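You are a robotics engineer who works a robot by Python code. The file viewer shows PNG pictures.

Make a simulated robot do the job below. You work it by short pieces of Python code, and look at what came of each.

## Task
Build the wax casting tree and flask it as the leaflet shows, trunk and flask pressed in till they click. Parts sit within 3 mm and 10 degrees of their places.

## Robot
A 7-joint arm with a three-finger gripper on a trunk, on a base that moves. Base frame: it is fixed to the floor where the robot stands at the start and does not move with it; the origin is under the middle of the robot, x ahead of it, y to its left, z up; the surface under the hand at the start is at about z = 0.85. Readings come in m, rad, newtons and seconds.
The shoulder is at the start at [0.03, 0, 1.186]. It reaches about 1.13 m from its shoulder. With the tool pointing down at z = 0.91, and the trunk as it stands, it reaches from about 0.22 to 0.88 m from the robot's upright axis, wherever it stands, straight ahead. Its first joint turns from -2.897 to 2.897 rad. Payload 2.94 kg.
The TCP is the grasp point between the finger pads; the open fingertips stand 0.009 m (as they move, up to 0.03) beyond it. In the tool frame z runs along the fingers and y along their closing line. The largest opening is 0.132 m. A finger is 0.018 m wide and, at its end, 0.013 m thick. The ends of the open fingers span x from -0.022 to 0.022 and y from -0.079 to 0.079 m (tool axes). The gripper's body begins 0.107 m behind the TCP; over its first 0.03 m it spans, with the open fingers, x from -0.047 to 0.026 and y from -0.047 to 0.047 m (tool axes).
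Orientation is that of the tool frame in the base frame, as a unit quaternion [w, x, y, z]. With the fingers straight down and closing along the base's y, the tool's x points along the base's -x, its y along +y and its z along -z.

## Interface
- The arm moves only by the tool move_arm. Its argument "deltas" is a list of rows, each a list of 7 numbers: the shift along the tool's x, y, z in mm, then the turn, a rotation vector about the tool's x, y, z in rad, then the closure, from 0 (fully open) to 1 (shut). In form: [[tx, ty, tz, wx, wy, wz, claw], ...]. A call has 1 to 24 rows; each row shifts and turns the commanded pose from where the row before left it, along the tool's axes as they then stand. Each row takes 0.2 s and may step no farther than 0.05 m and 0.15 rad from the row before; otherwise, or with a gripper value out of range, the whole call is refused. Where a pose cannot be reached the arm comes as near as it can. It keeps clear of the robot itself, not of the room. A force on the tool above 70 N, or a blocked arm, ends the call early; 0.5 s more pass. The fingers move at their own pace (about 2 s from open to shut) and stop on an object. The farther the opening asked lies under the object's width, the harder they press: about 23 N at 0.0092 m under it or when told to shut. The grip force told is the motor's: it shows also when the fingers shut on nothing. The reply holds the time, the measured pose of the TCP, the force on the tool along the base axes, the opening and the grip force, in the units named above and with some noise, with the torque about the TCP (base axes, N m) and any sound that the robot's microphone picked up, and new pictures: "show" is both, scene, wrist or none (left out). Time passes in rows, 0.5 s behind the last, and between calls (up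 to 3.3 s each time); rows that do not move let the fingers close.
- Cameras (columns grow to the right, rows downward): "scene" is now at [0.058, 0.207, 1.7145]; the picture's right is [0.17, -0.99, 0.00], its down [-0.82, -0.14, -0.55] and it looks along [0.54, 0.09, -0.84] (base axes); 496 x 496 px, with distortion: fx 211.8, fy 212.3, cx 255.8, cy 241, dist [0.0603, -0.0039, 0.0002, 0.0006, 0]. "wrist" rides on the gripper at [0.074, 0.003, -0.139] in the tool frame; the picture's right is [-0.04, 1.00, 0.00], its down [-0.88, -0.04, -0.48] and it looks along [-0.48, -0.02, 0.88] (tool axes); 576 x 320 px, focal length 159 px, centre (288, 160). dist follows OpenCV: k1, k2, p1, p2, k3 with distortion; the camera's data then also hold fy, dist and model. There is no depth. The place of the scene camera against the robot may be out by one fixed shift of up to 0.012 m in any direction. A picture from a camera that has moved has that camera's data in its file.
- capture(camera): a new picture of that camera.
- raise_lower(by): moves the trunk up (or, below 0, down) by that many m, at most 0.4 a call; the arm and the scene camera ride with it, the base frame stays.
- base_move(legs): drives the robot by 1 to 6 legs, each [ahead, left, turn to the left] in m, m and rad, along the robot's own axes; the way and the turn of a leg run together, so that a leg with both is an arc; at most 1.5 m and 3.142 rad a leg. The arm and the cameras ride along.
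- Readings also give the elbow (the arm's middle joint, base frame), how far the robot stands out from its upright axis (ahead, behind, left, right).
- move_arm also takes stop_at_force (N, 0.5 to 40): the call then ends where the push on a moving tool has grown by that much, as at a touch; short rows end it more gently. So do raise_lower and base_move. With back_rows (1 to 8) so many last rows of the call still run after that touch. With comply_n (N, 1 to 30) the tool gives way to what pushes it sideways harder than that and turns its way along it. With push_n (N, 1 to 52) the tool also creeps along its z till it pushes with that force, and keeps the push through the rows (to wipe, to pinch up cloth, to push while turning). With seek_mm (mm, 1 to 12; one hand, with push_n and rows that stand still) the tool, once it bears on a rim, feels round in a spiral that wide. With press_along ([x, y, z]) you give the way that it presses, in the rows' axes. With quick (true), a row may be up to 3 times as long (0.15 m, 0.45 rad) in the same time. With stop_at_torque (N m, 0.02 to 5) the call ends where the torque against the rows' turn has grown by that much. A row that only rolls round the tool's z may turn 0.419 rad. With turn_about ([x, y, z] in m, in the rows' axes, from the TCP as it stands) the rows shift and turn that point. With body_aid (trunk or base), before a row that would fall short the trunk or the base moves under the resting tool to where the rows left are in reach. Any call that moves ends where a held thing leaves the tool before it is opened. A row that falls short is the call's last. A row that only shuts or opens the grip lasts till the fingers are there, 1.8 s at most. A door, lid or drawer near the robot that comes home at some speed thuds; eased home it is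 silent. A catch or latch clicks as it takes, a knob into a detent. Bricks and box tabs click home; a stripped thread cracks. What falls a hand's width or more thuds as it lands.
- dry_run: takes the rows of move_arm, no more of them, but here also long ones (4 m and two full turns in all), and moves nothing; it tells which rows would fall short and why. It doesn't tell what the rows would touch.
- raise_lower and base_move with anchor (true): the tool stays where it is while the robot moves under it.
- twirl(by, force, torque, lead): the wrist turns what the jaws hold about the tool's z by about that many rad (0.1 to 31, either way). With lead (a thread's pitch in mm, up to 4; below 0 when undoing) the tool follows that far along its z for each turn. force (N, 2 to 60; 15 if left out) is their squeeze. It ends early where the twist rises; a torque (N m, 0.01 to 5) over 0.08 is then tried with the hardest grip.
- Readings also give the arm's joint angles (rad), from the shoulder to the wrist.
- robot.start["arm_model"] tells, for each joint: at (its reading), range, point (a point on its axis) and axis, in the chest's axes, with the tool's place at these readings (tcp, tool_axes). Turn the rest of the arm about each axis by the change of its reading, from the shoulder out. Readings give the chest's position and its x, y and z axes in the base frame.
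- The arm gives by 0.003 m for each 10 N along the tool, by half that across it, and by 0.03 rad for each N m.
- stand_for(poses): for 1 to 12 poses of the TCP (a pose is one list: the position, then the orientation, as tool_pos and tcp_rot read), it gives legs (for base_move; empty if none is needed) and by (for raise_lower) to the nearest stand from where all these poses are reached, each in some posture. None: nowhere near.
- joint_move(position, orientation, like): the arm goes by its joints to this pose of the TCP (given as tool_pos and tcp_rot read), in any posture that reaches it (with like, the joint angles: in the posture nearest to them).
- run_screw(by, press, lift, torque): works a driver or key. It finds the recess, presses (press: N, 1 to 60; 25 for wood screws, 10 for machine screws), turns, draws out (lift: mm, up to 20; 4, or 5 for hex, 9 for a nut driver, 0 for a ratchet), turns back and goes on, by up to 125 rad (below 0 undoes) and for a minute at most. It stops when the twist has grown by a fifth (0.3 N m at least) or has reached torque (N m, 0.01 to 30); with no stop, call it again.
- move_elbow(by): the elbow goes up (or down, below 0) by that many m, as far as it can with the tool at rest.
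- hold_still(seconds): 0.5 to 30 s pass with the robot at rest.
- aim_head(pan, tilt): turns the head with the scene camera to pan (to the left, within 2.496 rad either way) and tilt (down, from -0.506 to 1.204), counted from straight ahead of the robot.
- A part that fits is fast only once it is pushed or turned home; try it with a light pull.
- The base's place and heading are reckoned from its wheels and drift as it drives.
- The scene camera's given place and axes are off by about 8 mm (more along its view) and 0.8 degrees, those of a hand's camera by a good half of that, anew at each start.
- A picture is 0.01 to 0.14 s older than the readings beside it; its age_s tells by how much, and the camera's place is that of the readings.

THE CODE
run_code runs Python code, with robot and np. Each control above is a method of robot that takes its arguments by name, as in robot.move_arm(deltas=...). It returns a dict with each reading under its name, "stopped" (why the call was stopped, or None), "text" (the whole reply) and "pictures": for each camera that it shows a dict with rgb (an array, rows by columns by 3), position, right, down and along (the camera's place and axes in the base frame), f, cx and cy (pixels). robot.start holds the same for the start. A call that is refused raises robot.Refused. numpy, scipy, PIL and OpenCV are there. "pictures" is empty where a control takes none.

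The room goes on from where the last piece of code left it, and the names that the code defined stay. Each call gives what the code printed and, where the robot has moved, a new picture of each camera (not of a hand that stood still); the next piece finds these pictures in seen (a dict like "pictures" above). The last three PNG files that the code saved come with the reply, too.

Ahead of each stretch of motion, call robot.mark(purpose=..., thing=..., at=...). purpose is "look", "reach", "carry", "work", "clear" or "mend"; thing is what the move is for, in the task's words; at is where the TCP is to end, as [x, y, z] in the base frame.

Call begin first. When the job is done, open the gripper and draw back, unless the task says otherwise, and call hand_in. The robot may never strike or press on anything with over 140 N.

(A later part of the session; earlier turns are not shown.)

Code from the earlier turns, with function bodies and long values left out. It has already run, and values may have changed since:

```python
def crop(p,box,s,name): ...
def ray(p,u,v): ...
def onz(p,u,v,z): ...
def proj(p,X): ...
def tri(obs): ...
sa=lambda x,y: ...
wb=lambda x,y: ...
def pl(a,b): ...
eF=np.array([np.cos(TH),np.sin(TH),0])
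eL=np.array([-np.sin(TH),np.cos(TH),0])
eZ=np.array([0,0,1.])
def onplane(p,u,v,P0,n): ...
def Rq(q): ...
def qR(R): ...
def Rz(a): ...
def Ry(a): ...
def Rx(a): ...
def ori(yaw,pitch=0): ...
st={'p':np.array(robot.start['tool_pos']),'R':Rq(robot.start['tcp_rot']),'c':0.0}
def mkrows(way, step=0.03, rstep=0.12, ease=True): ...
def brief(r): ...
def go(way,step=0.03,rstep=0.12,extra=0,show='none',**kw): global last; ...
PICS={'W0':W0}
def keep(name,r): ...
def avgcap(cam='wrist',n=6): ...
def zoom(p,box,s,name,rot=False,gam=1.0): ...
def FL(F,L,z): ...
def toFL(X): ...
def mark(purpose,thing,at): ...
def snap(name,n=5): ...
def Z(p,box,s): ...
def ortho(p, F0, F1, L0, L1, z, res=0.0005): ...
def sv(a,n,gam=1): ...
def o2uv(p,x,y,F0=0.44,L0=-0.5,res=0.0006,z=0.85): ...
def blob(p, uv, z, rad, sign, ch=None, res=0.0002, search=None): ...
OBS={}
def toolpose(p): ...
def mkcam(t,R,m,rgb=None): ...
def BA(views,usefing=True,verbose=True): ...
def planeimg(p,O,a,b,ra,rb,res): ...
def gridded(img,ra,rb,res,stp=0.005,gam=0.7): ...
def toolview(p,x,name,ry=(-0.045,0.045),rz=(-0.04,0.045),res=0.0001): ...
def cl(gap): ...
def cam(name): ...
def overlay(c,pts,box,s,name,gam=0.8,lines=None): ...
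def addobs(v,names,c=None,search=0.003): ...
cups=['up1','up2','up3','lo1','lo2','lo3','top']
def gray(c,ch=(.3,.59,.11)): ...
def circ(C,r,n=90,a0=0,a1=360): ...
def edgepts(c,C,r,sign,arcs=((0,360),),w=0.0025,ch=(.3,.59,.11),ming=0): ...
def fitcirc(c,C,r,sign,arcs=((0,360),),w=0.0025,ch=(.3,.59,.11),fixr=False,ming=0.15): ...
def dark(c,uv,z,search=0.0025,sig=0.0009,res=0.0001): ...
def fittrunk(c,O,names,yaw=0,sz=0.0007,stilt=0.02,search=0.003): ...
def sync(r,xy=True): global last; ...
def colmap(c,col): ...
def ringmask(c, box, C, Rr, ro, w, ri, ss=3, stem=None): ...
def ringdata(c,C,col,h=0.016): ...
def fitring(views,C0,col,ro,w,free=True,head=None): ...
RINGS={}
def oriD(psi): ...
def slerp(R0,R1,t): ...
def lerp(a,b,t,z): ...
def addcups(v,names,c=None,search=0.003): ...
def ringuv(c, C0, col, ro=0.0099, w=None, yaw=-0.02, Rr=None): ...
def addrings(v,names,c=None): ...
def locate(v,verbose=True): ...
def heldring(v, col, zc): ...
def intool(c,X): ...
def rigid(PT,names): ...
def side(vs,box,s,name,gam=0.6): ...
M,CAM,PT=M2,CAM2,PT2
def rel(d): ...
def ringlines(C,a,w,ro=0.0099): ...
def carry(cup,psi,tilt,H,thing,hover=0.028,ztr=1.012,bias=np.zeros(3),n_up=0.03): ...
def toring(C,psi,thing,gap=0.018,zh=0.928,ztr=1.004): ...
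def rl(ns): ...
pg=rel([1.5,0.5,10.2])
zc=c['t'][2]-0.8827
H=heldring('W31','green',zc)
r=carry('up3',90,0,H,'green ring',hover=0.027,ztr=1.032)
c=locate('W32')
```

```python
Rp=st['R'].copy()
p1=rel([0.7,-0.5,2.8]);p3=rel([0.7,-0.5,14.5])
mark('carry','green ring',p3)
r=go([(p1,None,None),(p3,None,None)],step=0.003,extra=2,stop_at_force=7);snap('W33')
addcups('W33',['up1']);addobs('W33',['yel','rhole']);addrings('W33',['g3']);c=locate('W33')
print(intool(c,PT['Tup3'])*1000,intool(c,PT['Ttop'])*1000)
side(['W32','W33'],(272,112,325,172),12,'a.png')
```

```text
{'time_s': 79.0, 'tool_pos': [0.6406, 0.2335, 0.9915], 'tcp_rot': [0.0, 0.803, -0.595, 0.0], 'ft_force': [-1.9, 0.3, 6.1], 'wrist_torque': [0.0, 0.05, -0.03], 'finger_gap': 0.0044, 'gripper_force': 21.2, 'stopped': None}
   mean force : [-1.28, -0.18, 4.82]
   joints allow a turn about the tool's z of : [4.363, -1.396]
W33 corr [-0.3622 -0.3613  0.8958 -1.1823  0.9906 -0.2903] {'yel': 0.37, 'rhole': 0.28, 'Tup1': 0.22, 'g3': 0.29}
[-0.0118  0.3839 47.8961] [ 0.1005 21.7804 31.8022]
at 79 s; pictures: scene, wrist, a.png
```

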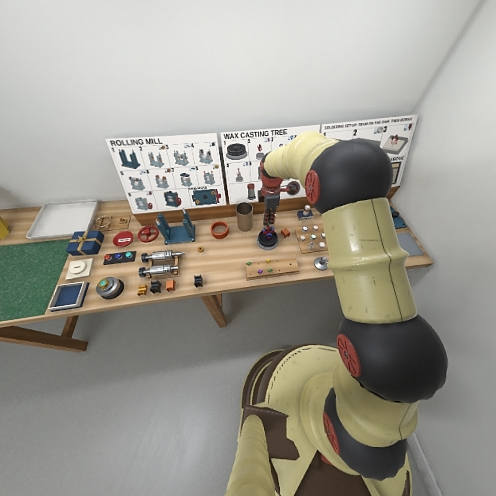

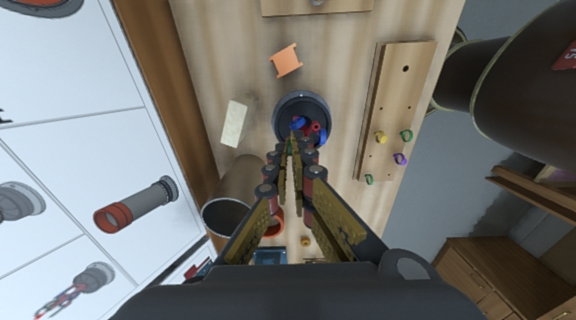

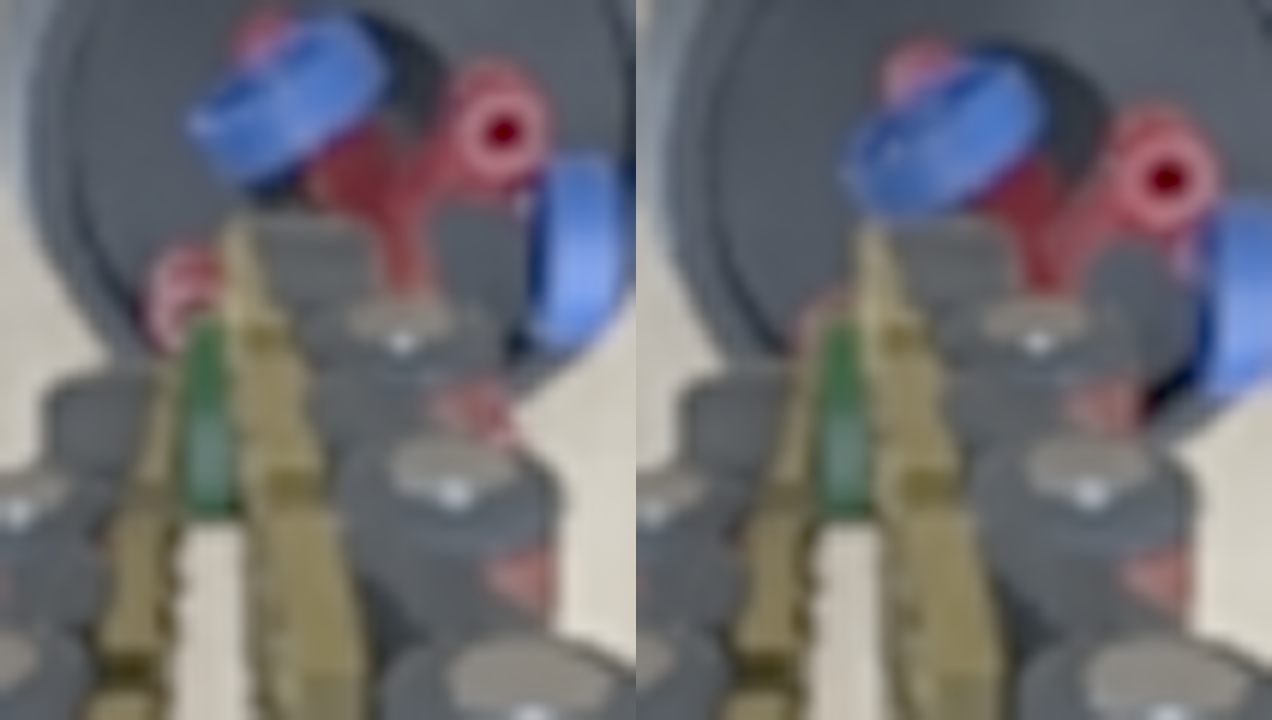

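```python
def release(thing,gap=0.0085,back=1.2,up=20):
    mark('clear',thing,rel([0,0,-up]))
    return go([(rel([0,0,-back]),None,None),(None,None,cl(gap)),(rel([0,0,-7]),None,None),(rel([0,0,-up]),None,None)])
r=release('green ring');snap('W34')
r=toring(RINGS['g2'],89,'green ring',gap=0.016,zh=0.926,ztr=1.016);snap('W35');c=cam('W35')
overlay(c,[PT['T'+n] for n in cups],(10,70,190,190),7,'a.png',gam=0.7,lines=rl(['up3']))
print(intool(c,RINGS['g2'])*1000);H=heldring('W35','green',c['t'][2]-0.8827)
overlay(cam('W34'),None,(265,100,335,165),14,'b.png',gam=0.7,lines=rl(['up3']))
```

```text
{'time_s': 80.3, 'tool_pos': [0.6393, 0.233, 1.0106], 'tcp_rot': [0.001, 0.803, -0.595, 0.0], 'ft_force': [-0.5, -0.5, -0.4], 'wrist_torque': [-0.03, -0.02, 0.0], 'finger_gap': 0.008, 'gripper_force': 0.1, 'stopped': None}
   joints allow a turn about the tool's z of : [4.363, -1.396]
{'time_s': 83.1, 'tool_pos': [0.452, 0.1982, 0.9256], 'tcp_rot': [-0.003, 0.801, -0.599, -0.001], 'ft_force': [-0.1, 0.1, 0.1], 'wrist_torque': [-0.02, -0.01, -0.02], 'finger_gap': 0.0162, 'gripper_force': 0.2, 'stopped': None}
   joints allow a turn about the tool's z of : [4.363, -1.571]
[ 1.0992  0.4711 44.1842]
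held [ 1.5392 -0.05   43.7633] r 9.230442909392474 w 4.299999999999974
at 83 s; pictures: scene, wrist, a.png, b.png
```

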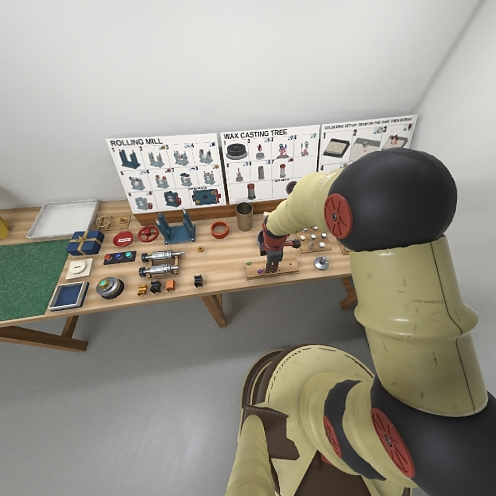

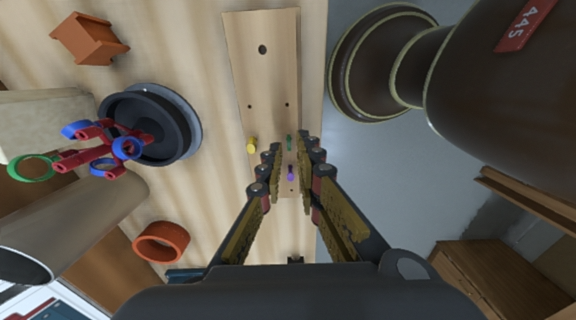

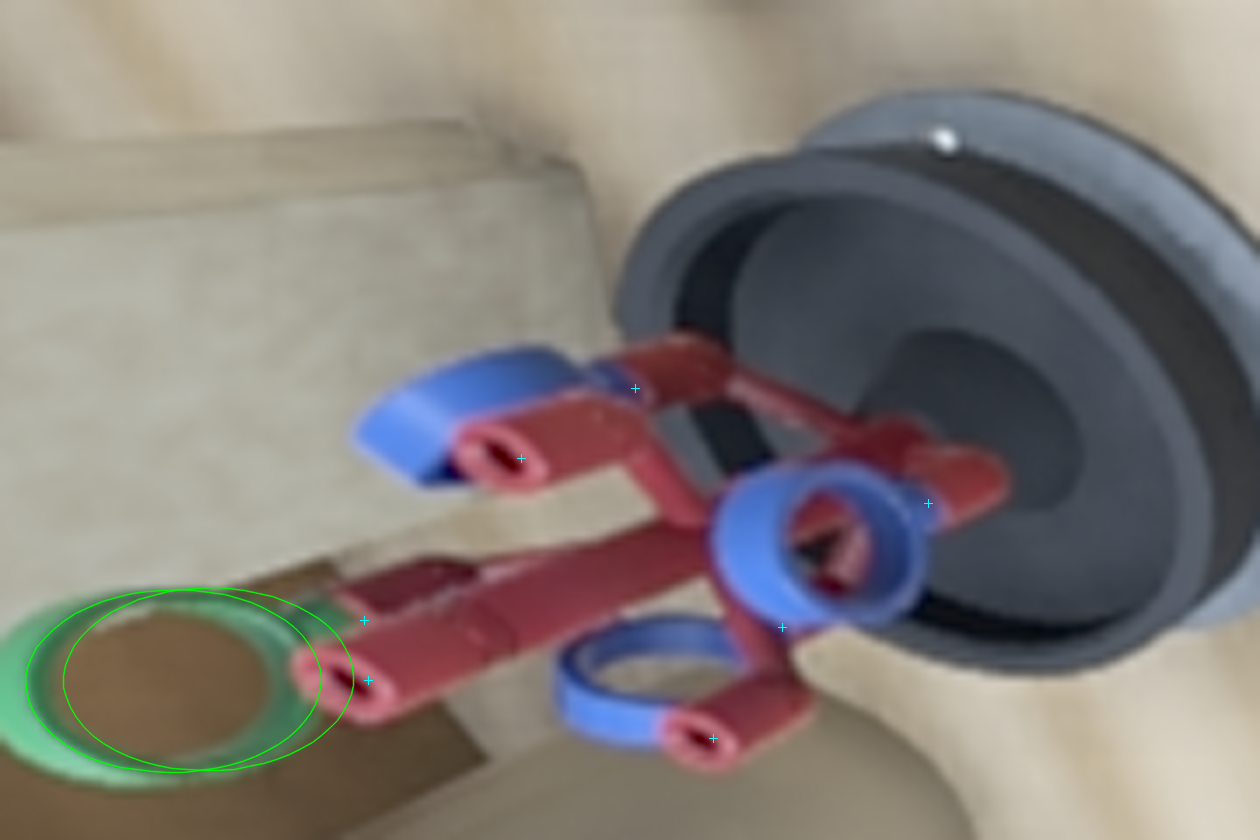

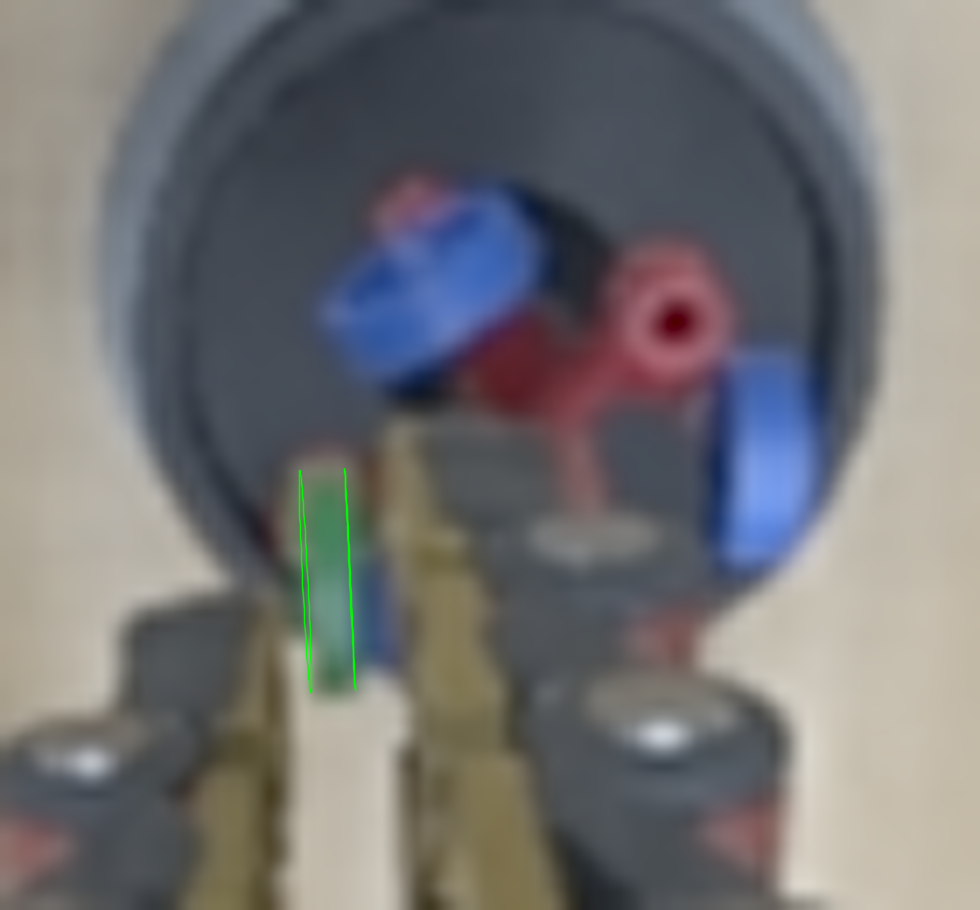

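```python
z_=Z(None,(10,70),7)
for n,a in dict(up1=(501,455),top=(345,684),up2=(700,739)).items(): OBS['T'+n]['W35']=np.array(z_(*a)[1:])
addobs('W35',['rhole','yel']);c=locate('W35');zc=c['t'][2]-0.8827;H=heldring('W35','green',zc);print(intool(c,RINGS['g2'])*1000)
pg=rel([H[0]*900,H[1]*800,zc*1000-32]);mark('reach','green ring',pg)
r=go([(pg,None,None),(None,None,1.0)],step=0.006,extra=1);snap('W36')
addcups('W36',['up1','up2','top'],search=0.0035);addobs('W36',['rhole','yel']);c=locate('W36')
print(intool(c,RINGS['g2'])*1000);zc=c['t'][2]-0.8827;H=heldring('W36','green',zc)
assert 0.0025<r['finger_gap']<0.006 and abs(H[0])<0.003
r=carry('up1',150,0,H,'green ring',hover=0.027,ztr=1.022);snap('W37');c=cam('W37')
overlay(c,[PT['T'+n] for n in cups],(235,90,345,190),9,'a.png',gam=0.7,lines=rl(['up3']))
print(intool(c,PT['Tup1'])*1000)
side(['W36','W37'],(272,122,306,166),14,'b.png')
```

```text
W35 corr [-0.7308  0.7485 -1.0767  0.883   0.6939 -1.9547] {'yel': 0.98, 'rhole': 1.32, 'Tup1': 0.3, 'Tup2': 0.3, 'Ttop': 0.35}
held [ 1.9884 -0.05   42.6866] r 9.18439569753627 w 4.299999999999974
[ 2.0636 -0.0448 43.1036]
{'time_s': 85.0, 'tool_pos': [0.4533, 0.1984, 0.9151], 'tcp_rot': [-0.003, 0.801, -0.599, -0.001], 'ft_force': [-0.4, 0.2, 0.7], 'wrist_torque': [0.04, -0.01, 0.01], 'finger_gap': 0.0043, 'gripper_force': 21.5, 'stopped': None}
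   mean force : [-0.12, -0.35, -0.09]
   joints allow a turn about the tool's z of : [4.363, -1.571]
W36 corr [-0.7189  0.3066 -0.2044  0.9388  0.181  -3.035 ] {'yel': 0.6, 'rhole': 1.14, 'Tup1': 0.07, 'Tup2': 0.1, 'Ttop': 0.04}
[ 0.4983  0.2522 32.1293]
held [ 0.2179 -0.05   31.7057] r 9.155366434876473 w 3.0999999999999814
{'time_s': 88.6, 'tool_pos': [0.6155, 0.2052, 1.0053], 'tcp_rot': [-0.002, 0.994, -0.113, 0.002], 'ft_force': [0.4, -0.5, -0.5], 'wrist_torque': [0.0, -0.02, -0.03], 'finger_gap': 0.0043, 'gripper_force': 21.4, 'stopped': None}
   joints allow a turn about the tool's z of : [5.585, -0.349]
[-0.6275 -0.1827 60.4316]
at 89 s; pictures: scene, wrist, a.png, b.png
```

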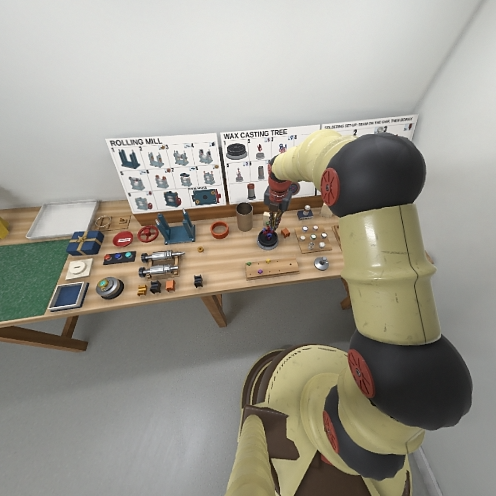

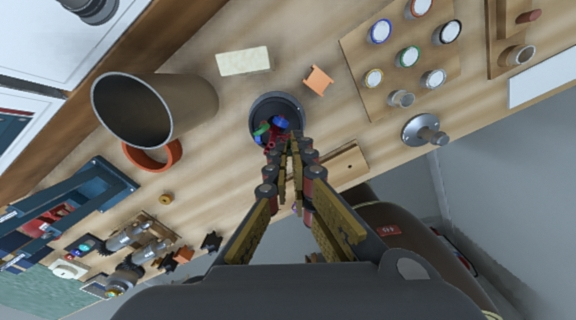

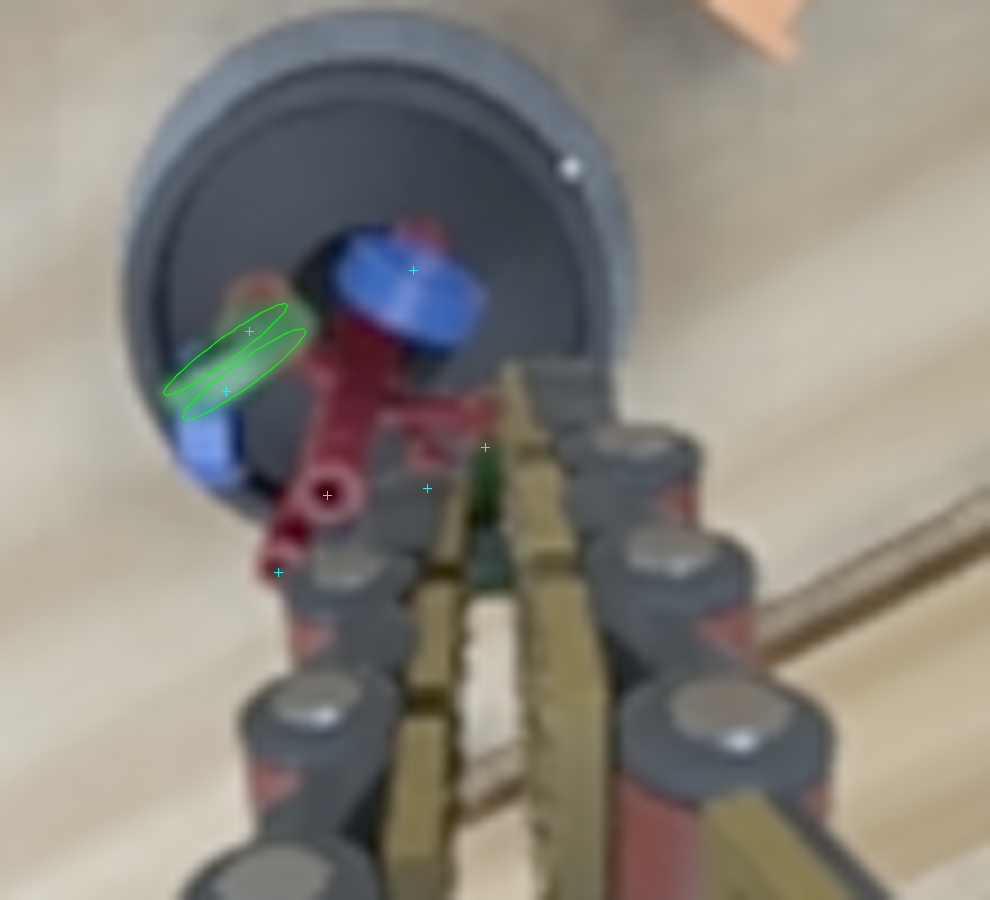

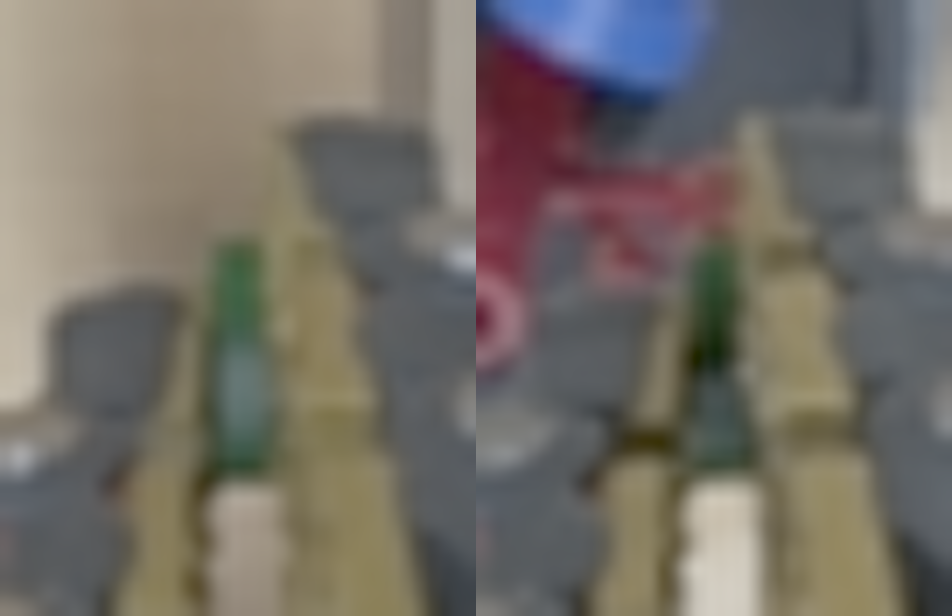

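```python
addcups('W37',['top']);addobs('W37',['j1','j2','j3','j4','rhole','nut']);c=locate('W37')
def insert(c,cup,H,thing,seat=15.0,gain=0.75):
    d=(intool(c,PT['T'+cup])-H)*1000;print('offset',d);assert np.abs(d[:2]).max()<2.2
    p1=rel([gain*d[0],gain*d[1],2.8]);p3=rel([gain*d[0],gain*d[1],d[2]-seat+0.8])
    mark('carry',thing,p3)
    return go([(p1,None,None),(p3,None,None)],step=0.003,extra=2,stop_at_force=7)
Rp=st['R'].copy();H2=H+[-0.0002,0.0001,0.0003]
r=insert(c,'up1',H2,'green ring');snap('W38')
addcups('W38',['top']);addobs('W38',['j1','j2','j3','j4','rhole','nut']);c=locate('W38')
print(intool(c,PT['Tup1'])*1000,H2*1000)
side(['W37','W38'],(252,112,305,172),12,'a.png')
```

```text
W37 corr [-0.3477  0.3141 -0.7156  0.0078 -0.0426 -1.0495] {'nut': 0.49, 'j1': 0.55, 'j2': 0.09, 'j3': 0.31, 'j4': 0.68, 'rhole': 0.69, 'Ttop': 0.19}
offset [-0.2351 -0.0076 27.7112]
{'time_s': 90.1, 'tool_pos': [0.6142, 0.2061, 0.9919], 'tcp_rot': [-0.002, 0.994, -0.113, 0.002], 'ft_force': [-0.2, -0.2, 4.6], 'wrist_torque': [-0.02, -0.02, 0.02], 'finger_gap': 0.0043, 'gripper_force': 21.6, 'stopped': None}
   mean force : [0.15, 0.19, 4.45]
   joints allow a turn about the tool's z of : [5.585, -0.349]
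W38 corr [ 1.0052 -0.2598 -0.6691 -0.2597 -0.2054 -0.7762] {'nut': 0.27, 'j1': 0.58, 'j2': 0.13, 'j3': 0.32, 'j4': 0.55, 'rhole': 0.5, 'Ttop': 0.05}
[ 0.1856 -0.3517 47.2861] [ 0.0179  0.05   32.0057]
at 90 s; pictures: scene, wrist, a.png
```

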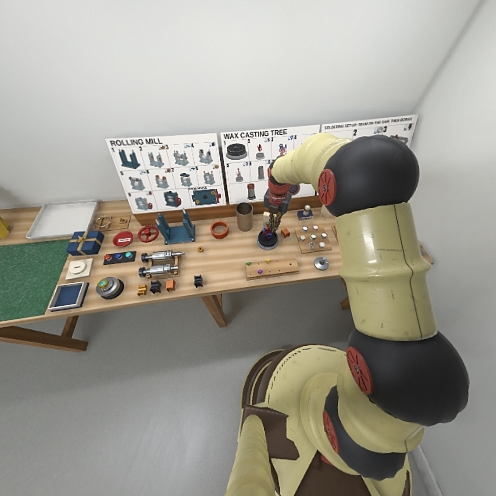

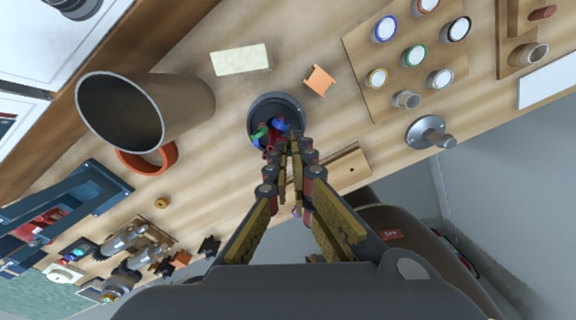

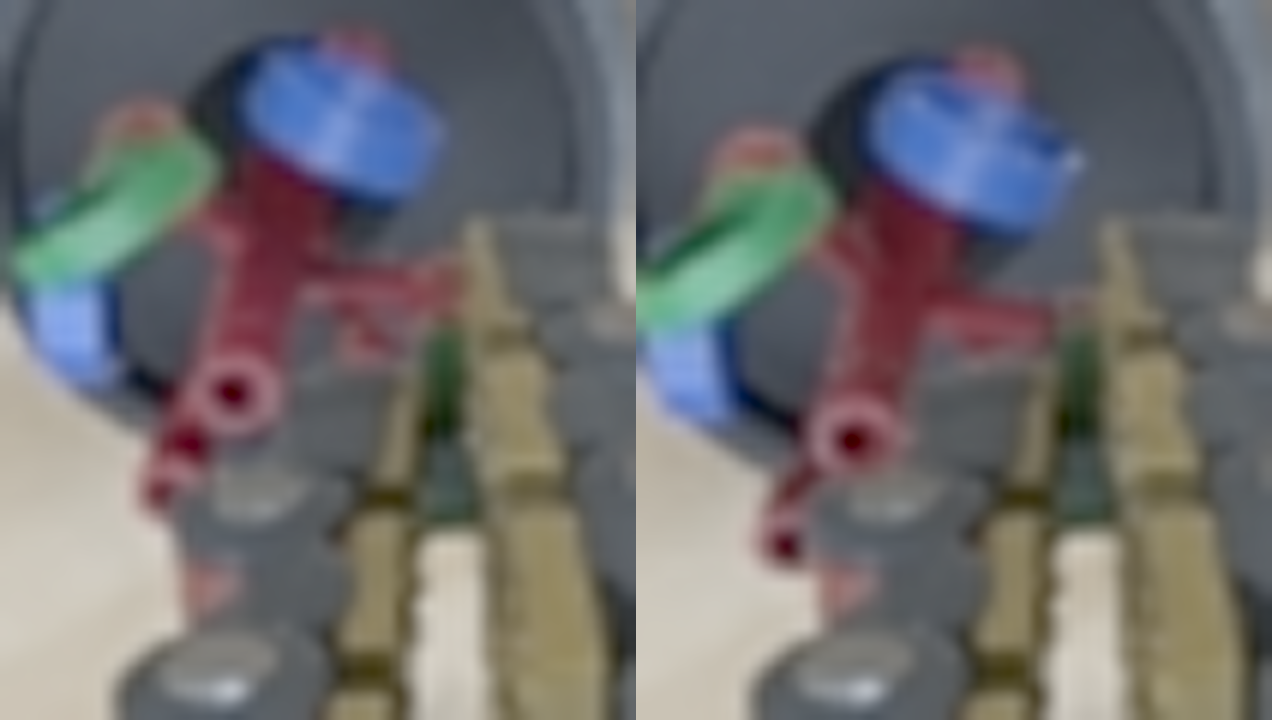

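```python
r=release('green ring');snap('W39')
r=toring(RINGS['g3'],89,'green ring',gap=0.016,zh=0.926,ztr=1.016);snap('W40');c=cam('W40')
print(intool(c,RINGS['g3'])*1000);H=heldring('W40','green',c['t'][2]-0.8827)
overlay(cam('W39'),None,(245,100,315,165),14,'b.png',gam=0.7,lines=rl(['up3','up1']))
```

```text
{'time_s': 91.4, 'tool_pos': [0.6149, 0.2072, 1.0109], 'tcp_rot': [-0.001, 0.994, -0.114, 0.002], 'ft_force': [0.0, 0.1, 0.0], 'wrist_torque': [-0.03, -0.05, -0.02], 'finger_gap': 0.0082, 'gripper_force': 0.2, 'stopped': None}
   joints allow a turn about the tool's z of : [5.585, -0.349]
{'time_s': 94.0, 'tool_pos': [0.4708, 0.2917, 0.9252], 'tcp_rot': [-0.002, 0.8, -0.6, -0.001], 'ft_force': [0.6, 1.0, -0.6], 'wrist_torque': [0.01, 0.0, 0.03], 'finger_gap': 0.0158, 'gripper_force': 0.0, 'stopped': None}
   joints allow a turn about the tool's z of : [4.189, -1.745]
[ 1.1586  1.2065 43.878 ]
held [ 1.828   1.15   43.4386] r 8.955385869728106 w 4.299999999999974
at 94 s; pictures: scene, wrist, b.png
```

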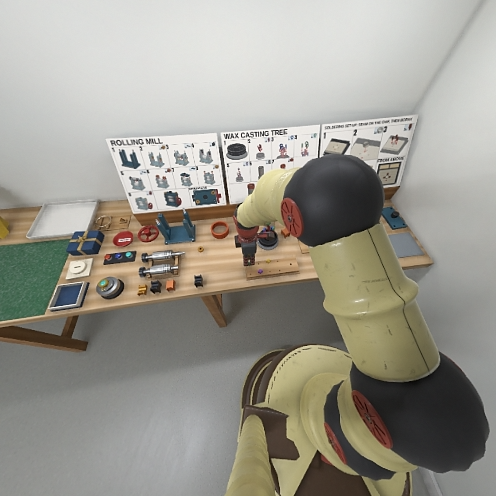

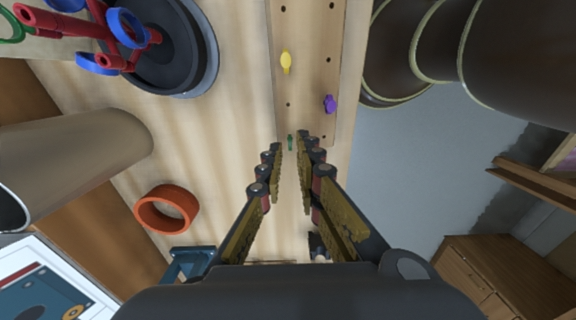

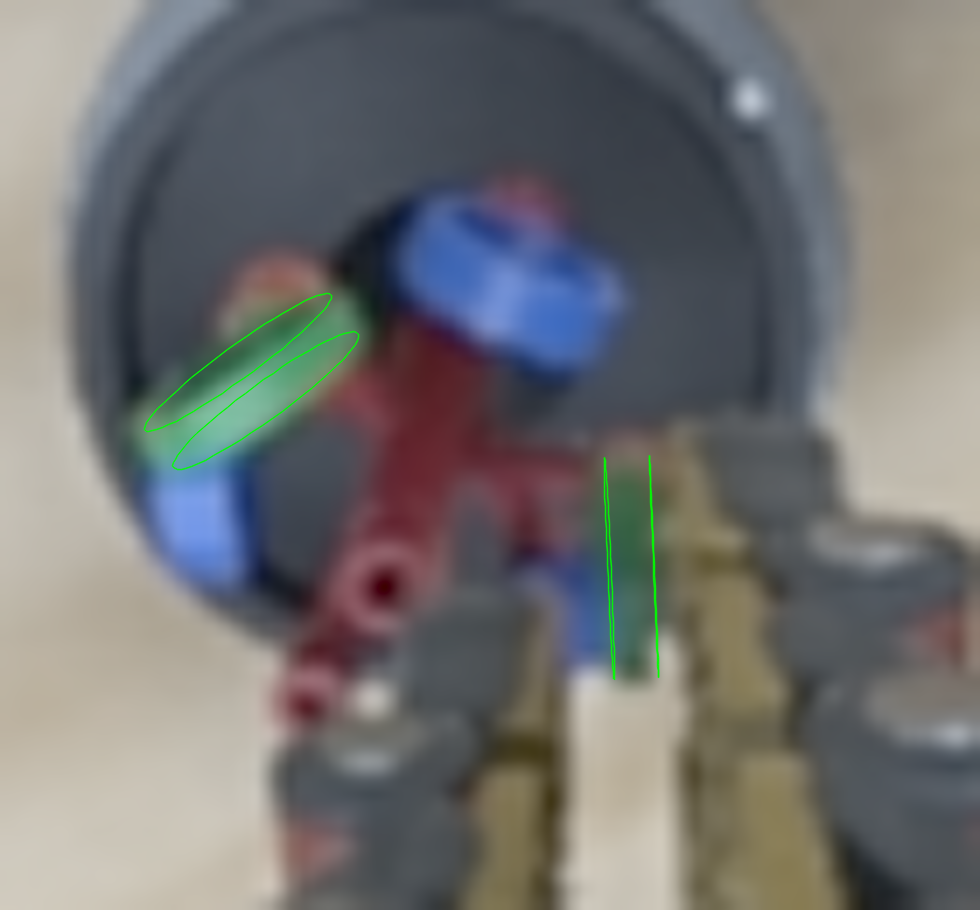

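```python
addcups('W40',['up2'],search=0.0035);addobs('W40',['nut','yel']);c=locate('W40');zc=c['t'][2]-0.8827;H=heldring('W40','green',zc);print(intool(c,RINGS['g3'])*1000)
pg=rel([H[0]*850,H[1]*800,zc*1000-32]);mark('reach','green ring',pg)
r=go([(pg,None,None),(None,None,1.0)],step=0.006,extra=1);snap('W41')
addcups('W41',['up2'],search=0.0035);addobs('W41',['nut','yel']);c=locate('W41')
print(intool(c,RINGS['g3'])*1000);zc=c['t'][2]-0.8827;H=heldring('W41','green',zc)
assert 0.0025<r['finger_gap']<0.006 and abs(H[0])<0.003
r=carry('up2',30,0,H,'green ring',hover=0.027,ztr=1.024);snap('W42');c=cam('W42')
overlay(c,[PT['T'+n] for n in cups],(235,90,345,190),9,'a.png',gam=0.7,lines=rl(['up3','up1']))
print(intool(c,PT['Tup2'])*1000)
side(['W41','W42'],(272,122,306,166),14,'b.png')
```

```text
W40 corr [-0.2971  0.2646 -0.2167 -1.632  -0.305  -1.2714] {'nut': 1.43, 'yel': 0.34, 'Tup2': 0.23}
held [ 1.9282  1.15   43.2219] r 8.95559655748748 w 4.299999999999974
[ 1.4243  0.9859 43.6638]
{'time_s': 95.9, 'tool_pos': [0.4707, 0.2897, 0.9157], 'tcp_rot': [-0.001, 0.8, -0.6, -0.001], 'ft_force': [0.7, 0.9, 0.1], 'wrist_torque': [0.04, 0.03, 0.02], 'finger_gap': 0.0044, 'gripper_force': 21.9, 'stopped': None}
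   mean force : [0.54, 0.12, -0.56]
   joints allow a turn about the tool's z of : [4.189, -1.745]
W41 corr [ 0.0035  0.1625  0.2498 -0.4458 -0.2876  0.5065] {'nut': 0.29, 'yel': 0.47, 'Tup2': 0.27}
[-0.5911  0.1348 33.124 ]
held [ 0.1033  0.05   32.6738] r 8.887621313887081 w 3.29999999999998
{'time_s': 99.4, 'tool_pos': [0.6051, 0.2406, 1.0042], 'tcp_rot': [0.005, -0.397, 0.918, 0.0], 'ft_force': [-0.6, -0.7, 0.1], 'wrist_torque': [-0.02, -0.02, -0.01], 'finger_gap': 0.0044, 'gripper_force': 21.5, 'stopped': None}
   joints allow a turn about the tool's z of : [3.316, -2.443]
[-0.1893  0.2108 59.6651]
at 99 s; pictures: scene, wrist, a.png, b.png
```

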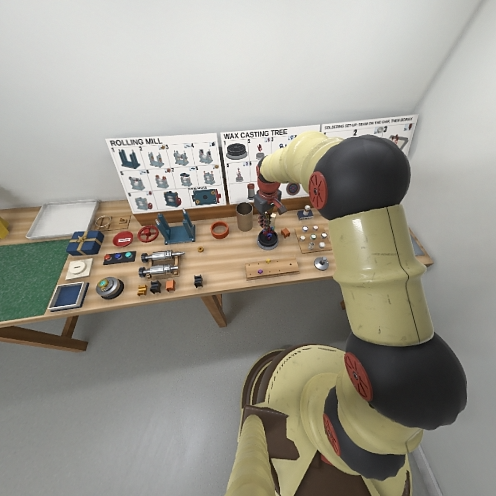

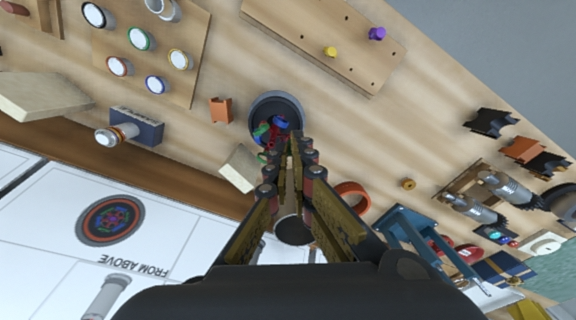

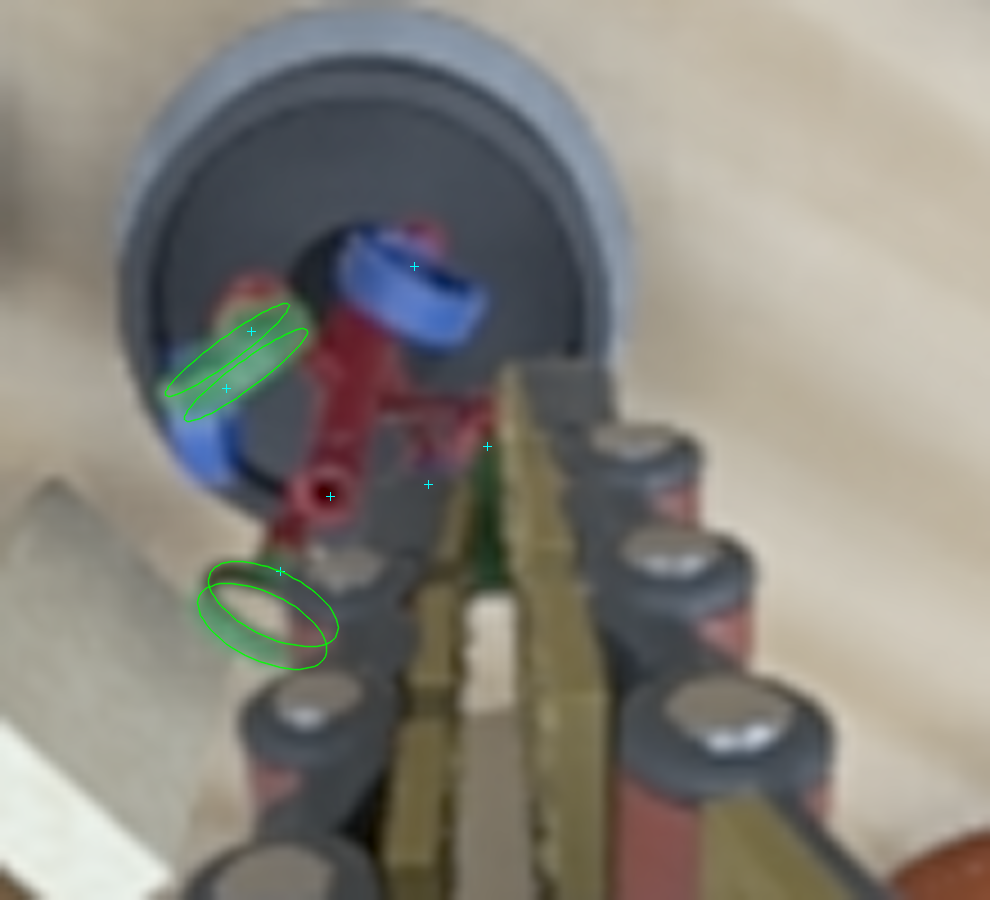

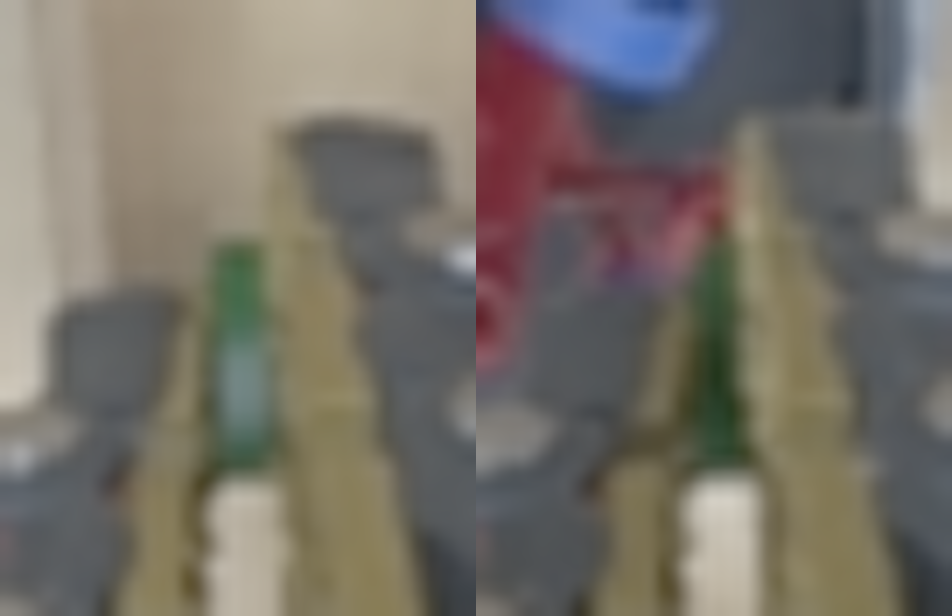

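```python
FS=['j2','j3','j4','j5','yel','nut']
addcups('W42',['top']);addobs('W42',FS);c=locate('W42')
Rp=st['R'].copy();H2=H+[-0.0002,0,0]
r=insert(c,'up2',H2,'green ring');snap('W43')
addcups('W43',['top']);addobs('W43',FS);c=locate('W43')
print(intool(c,PT['Tup2'])*1000,H2*1000)
side(['W42','W43'],(252,112,305,172),12,'a.png')
```

```text
W42 corr [ 0.2629  0.1941 -0.4924  0.8593  0.2388 -0.4373] {'nut': 0.39, 'j2': 0.26, 'j3': 0.14, 'j4': 0.44, 'j5': 0.14, 'yel': 0.37, 'Ttop': 0.43}
offset [ 0.2533  0.1748 26.497 ]
{'time_s': 101.0, 'tool_pos': [0.6039, 0.2419, 0.9929], 'tcp_rot': [0.004, -0.397, 0.918, 0.0], 'ft_force': [0.2, 0.2, 1.6], 'wrist_torque': [0.04, 0.04, 0.0], 'finger_gap': 0.0044, 'gripper_force': 21.1, 'stopped': None}
   mean force : [-0.53, -0.37, 2.02]
   joints allow a turn about the tool's z of : [3.316, -2.443]
W43 corr [ 0.2491 -0.6811 -0.8069  0.225  -0.6584  1.4956] {'nut': 0.48, 'j2': 1.04, 'j3': 0.26, 'j4': 0.54, 'j5': 0.02, 'yel': 0.43, 'Ttop': 0.83}
[-0.1827  0.0783 47.4691] [-0.0967  0.05   32.6738]
at 101 s; pictures: scene, wrist, a.png
```

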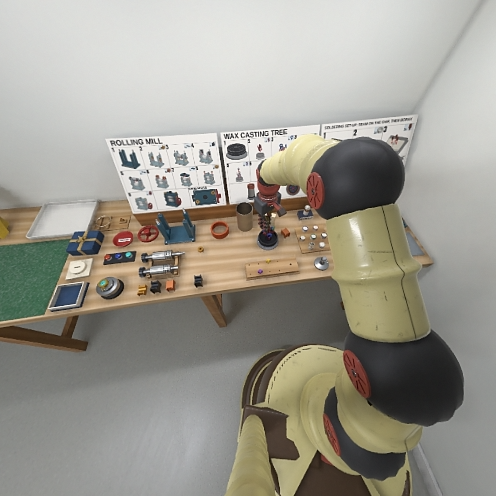

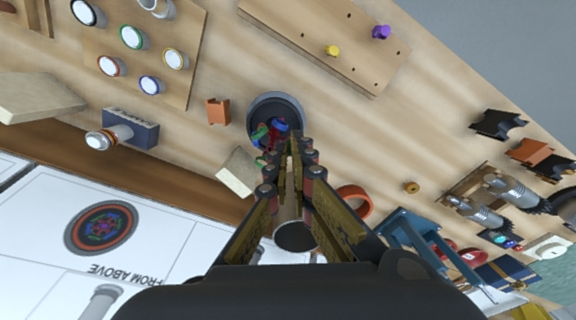

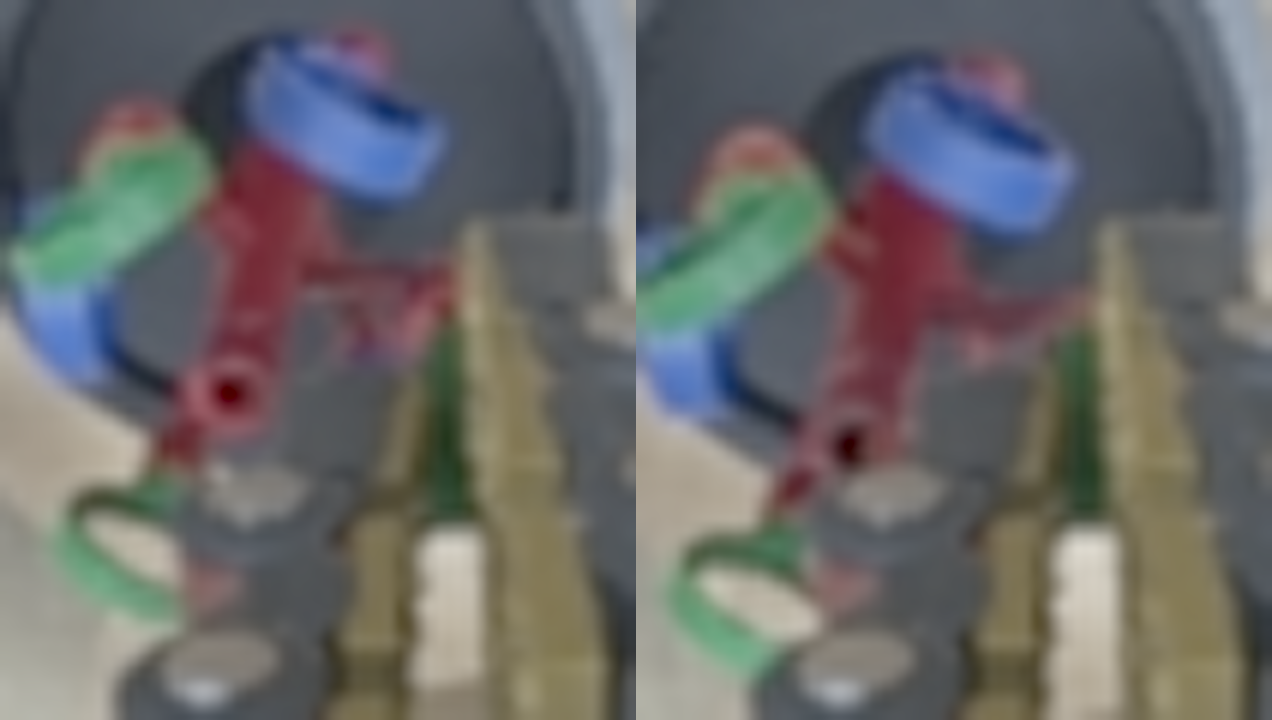

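```python
ims=[]
vs=['W2','W10','W11','W18','W25','W26','W40','W41','W42','W43']
obs=[]
for v in vs:
    ra=(0.08,0.11);rb=(0.477,0.507)
    ims.append(gridded(ortho(CAM[v],*rb,*ra,0.895,0.0001),ra,rb,0.0001,0.005,gam=1))
sv(np.concatenate([np.concatenate(ims[:5],1),np.concatenate(ims[5:],1)]),'a.png')
ims=[]
for v in ['W12','W14','W17','W27','W28','W33']:
    ra=(0.08,0.11);rb=(-0.905,-0.862)
    ims.append(gridded(planeimg(CAM[v],eF*0.4918,eL,-eZ,ra,rb,0.0001),ra,rb,0.0001,gam=1))
sv(np.concatenate([np.concatenate(ims[:3],1),np.concatenate(ims[3:],1)]),'b.png')
zoom(PICS['W43'],(60,195,145,262),12,'c.png',gam=0.7)
```

```text
at 101 s; pictures: a.png, b.png, c.png
```

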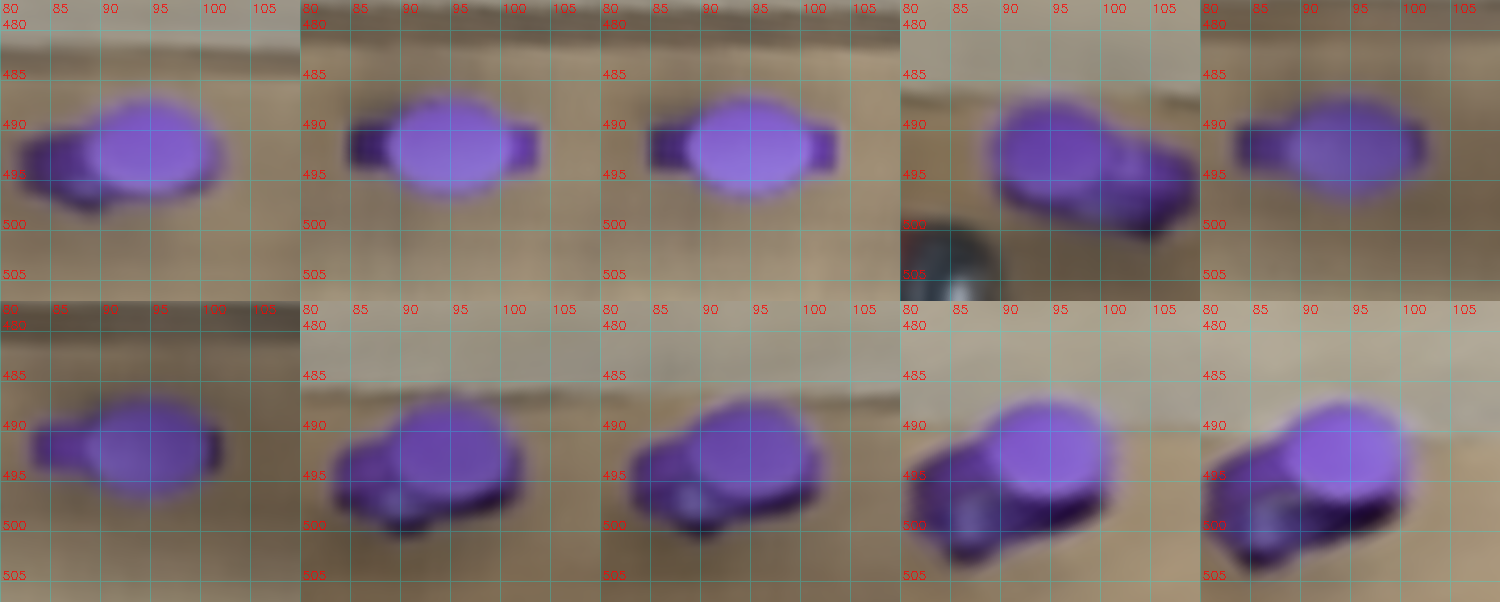

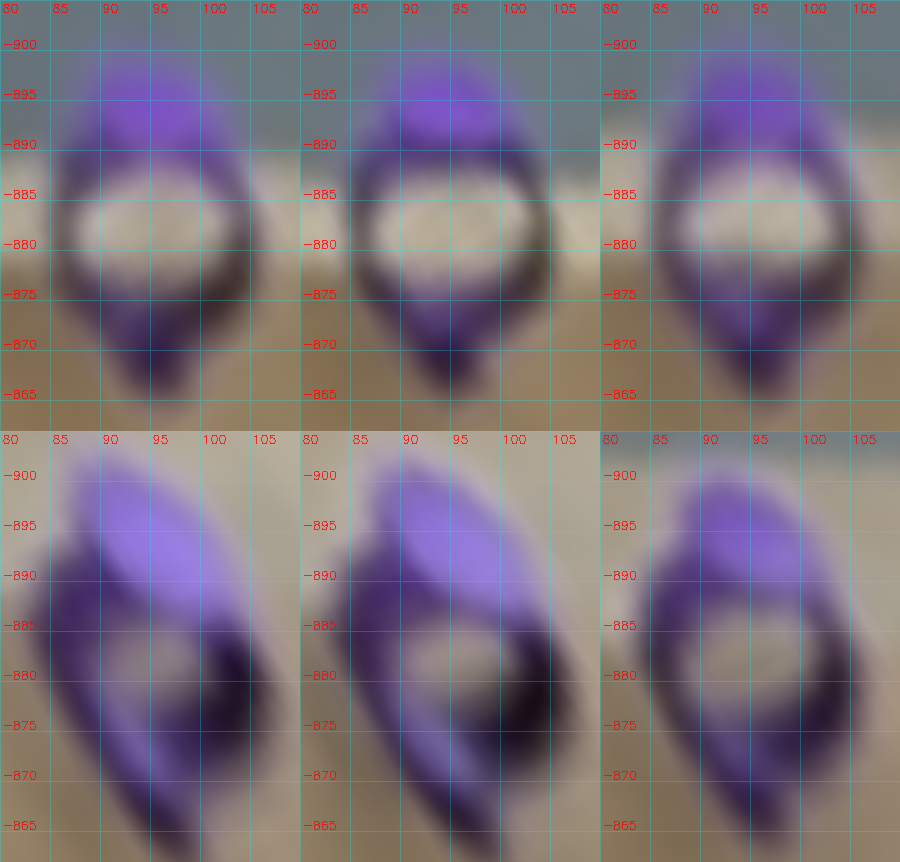

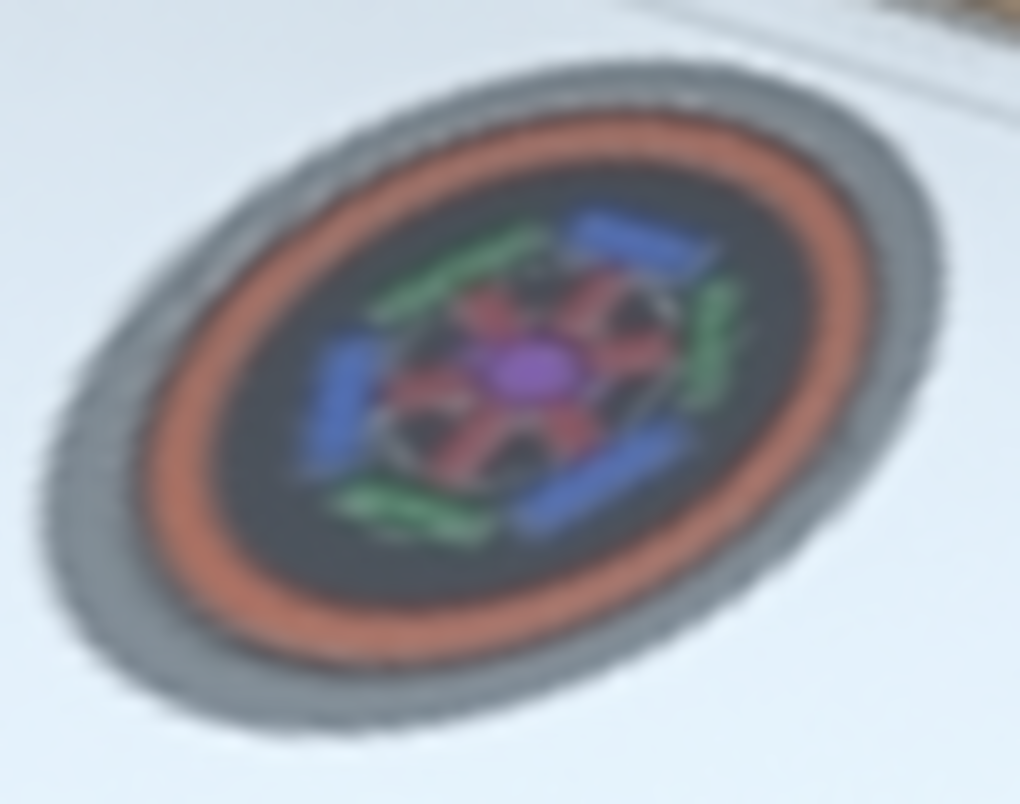

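```python
RINGS['p']=FL(0.4918,0.0947,0.8827)
r=release('green ring',back=0.6);snap('W44')
r=toring(RINGS['p']+FL(0,-0.0013,0),89,'purple ring',gap=0.02,zh=0.929,ztr=1.016);snap('W45');c=cam('W45')
print(intool(c,RINGS['p'])*1000);H=heldring('W45','purple',c['t'][2]-0.8827)
overlay(cam('W44'),None,(245,100,315,170),13,'b.png',gam=0.7,lines=rl(['up3','up1','up2']))
overlay(c,[PT['T'+n] for n in cups],(0,0,200,130),7,'a.png',gam=0.7)
overlay(c,[RINGS['p'],RINGS['p']+eZ*0.0123],(265,120,315,165),18,'c.png',gam=0.7)
```

```text
{'time_s': 102.3, 'tool_pos': [0.6063, 0.2411, 1.0125], 'tcp_rot': [0.003, -0.397, 0.918, 0.001], 'ft_force': [0.2, 0.3, -0.1], 'wrist_torque': [0.02, -0.01, 0.02], 'finger_gap': 0.008, 'gripper_force': 0.0, 'stopped': None}
   joints allow a turn about the tool's z of : [3.316, -2.443]
{'time_s': 105.0, 'tool_pos': [0.4408, 0.2363, 0.9303], 'tcp_rot': [0.0, 0.799, -0.601, 0.0], 'ft_force': [0.4, 0.3, 0.0], 'wrist_torque': [0.01, 0.02, 0.03], 'finger_gap': 0.0199, 'gripper_force': 0.0, 'stopped': None}
   joints allow a turn about the tool's z of : [4.189, -1.571]
[-0.8027 -0.7223 46.9181]
held [-1.2297  0.2    46.9177] r 9.942103007190333 w 4.7999999999999705
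at 105 s; pictures: scene, wrist, b.png, a.png, c.png
```

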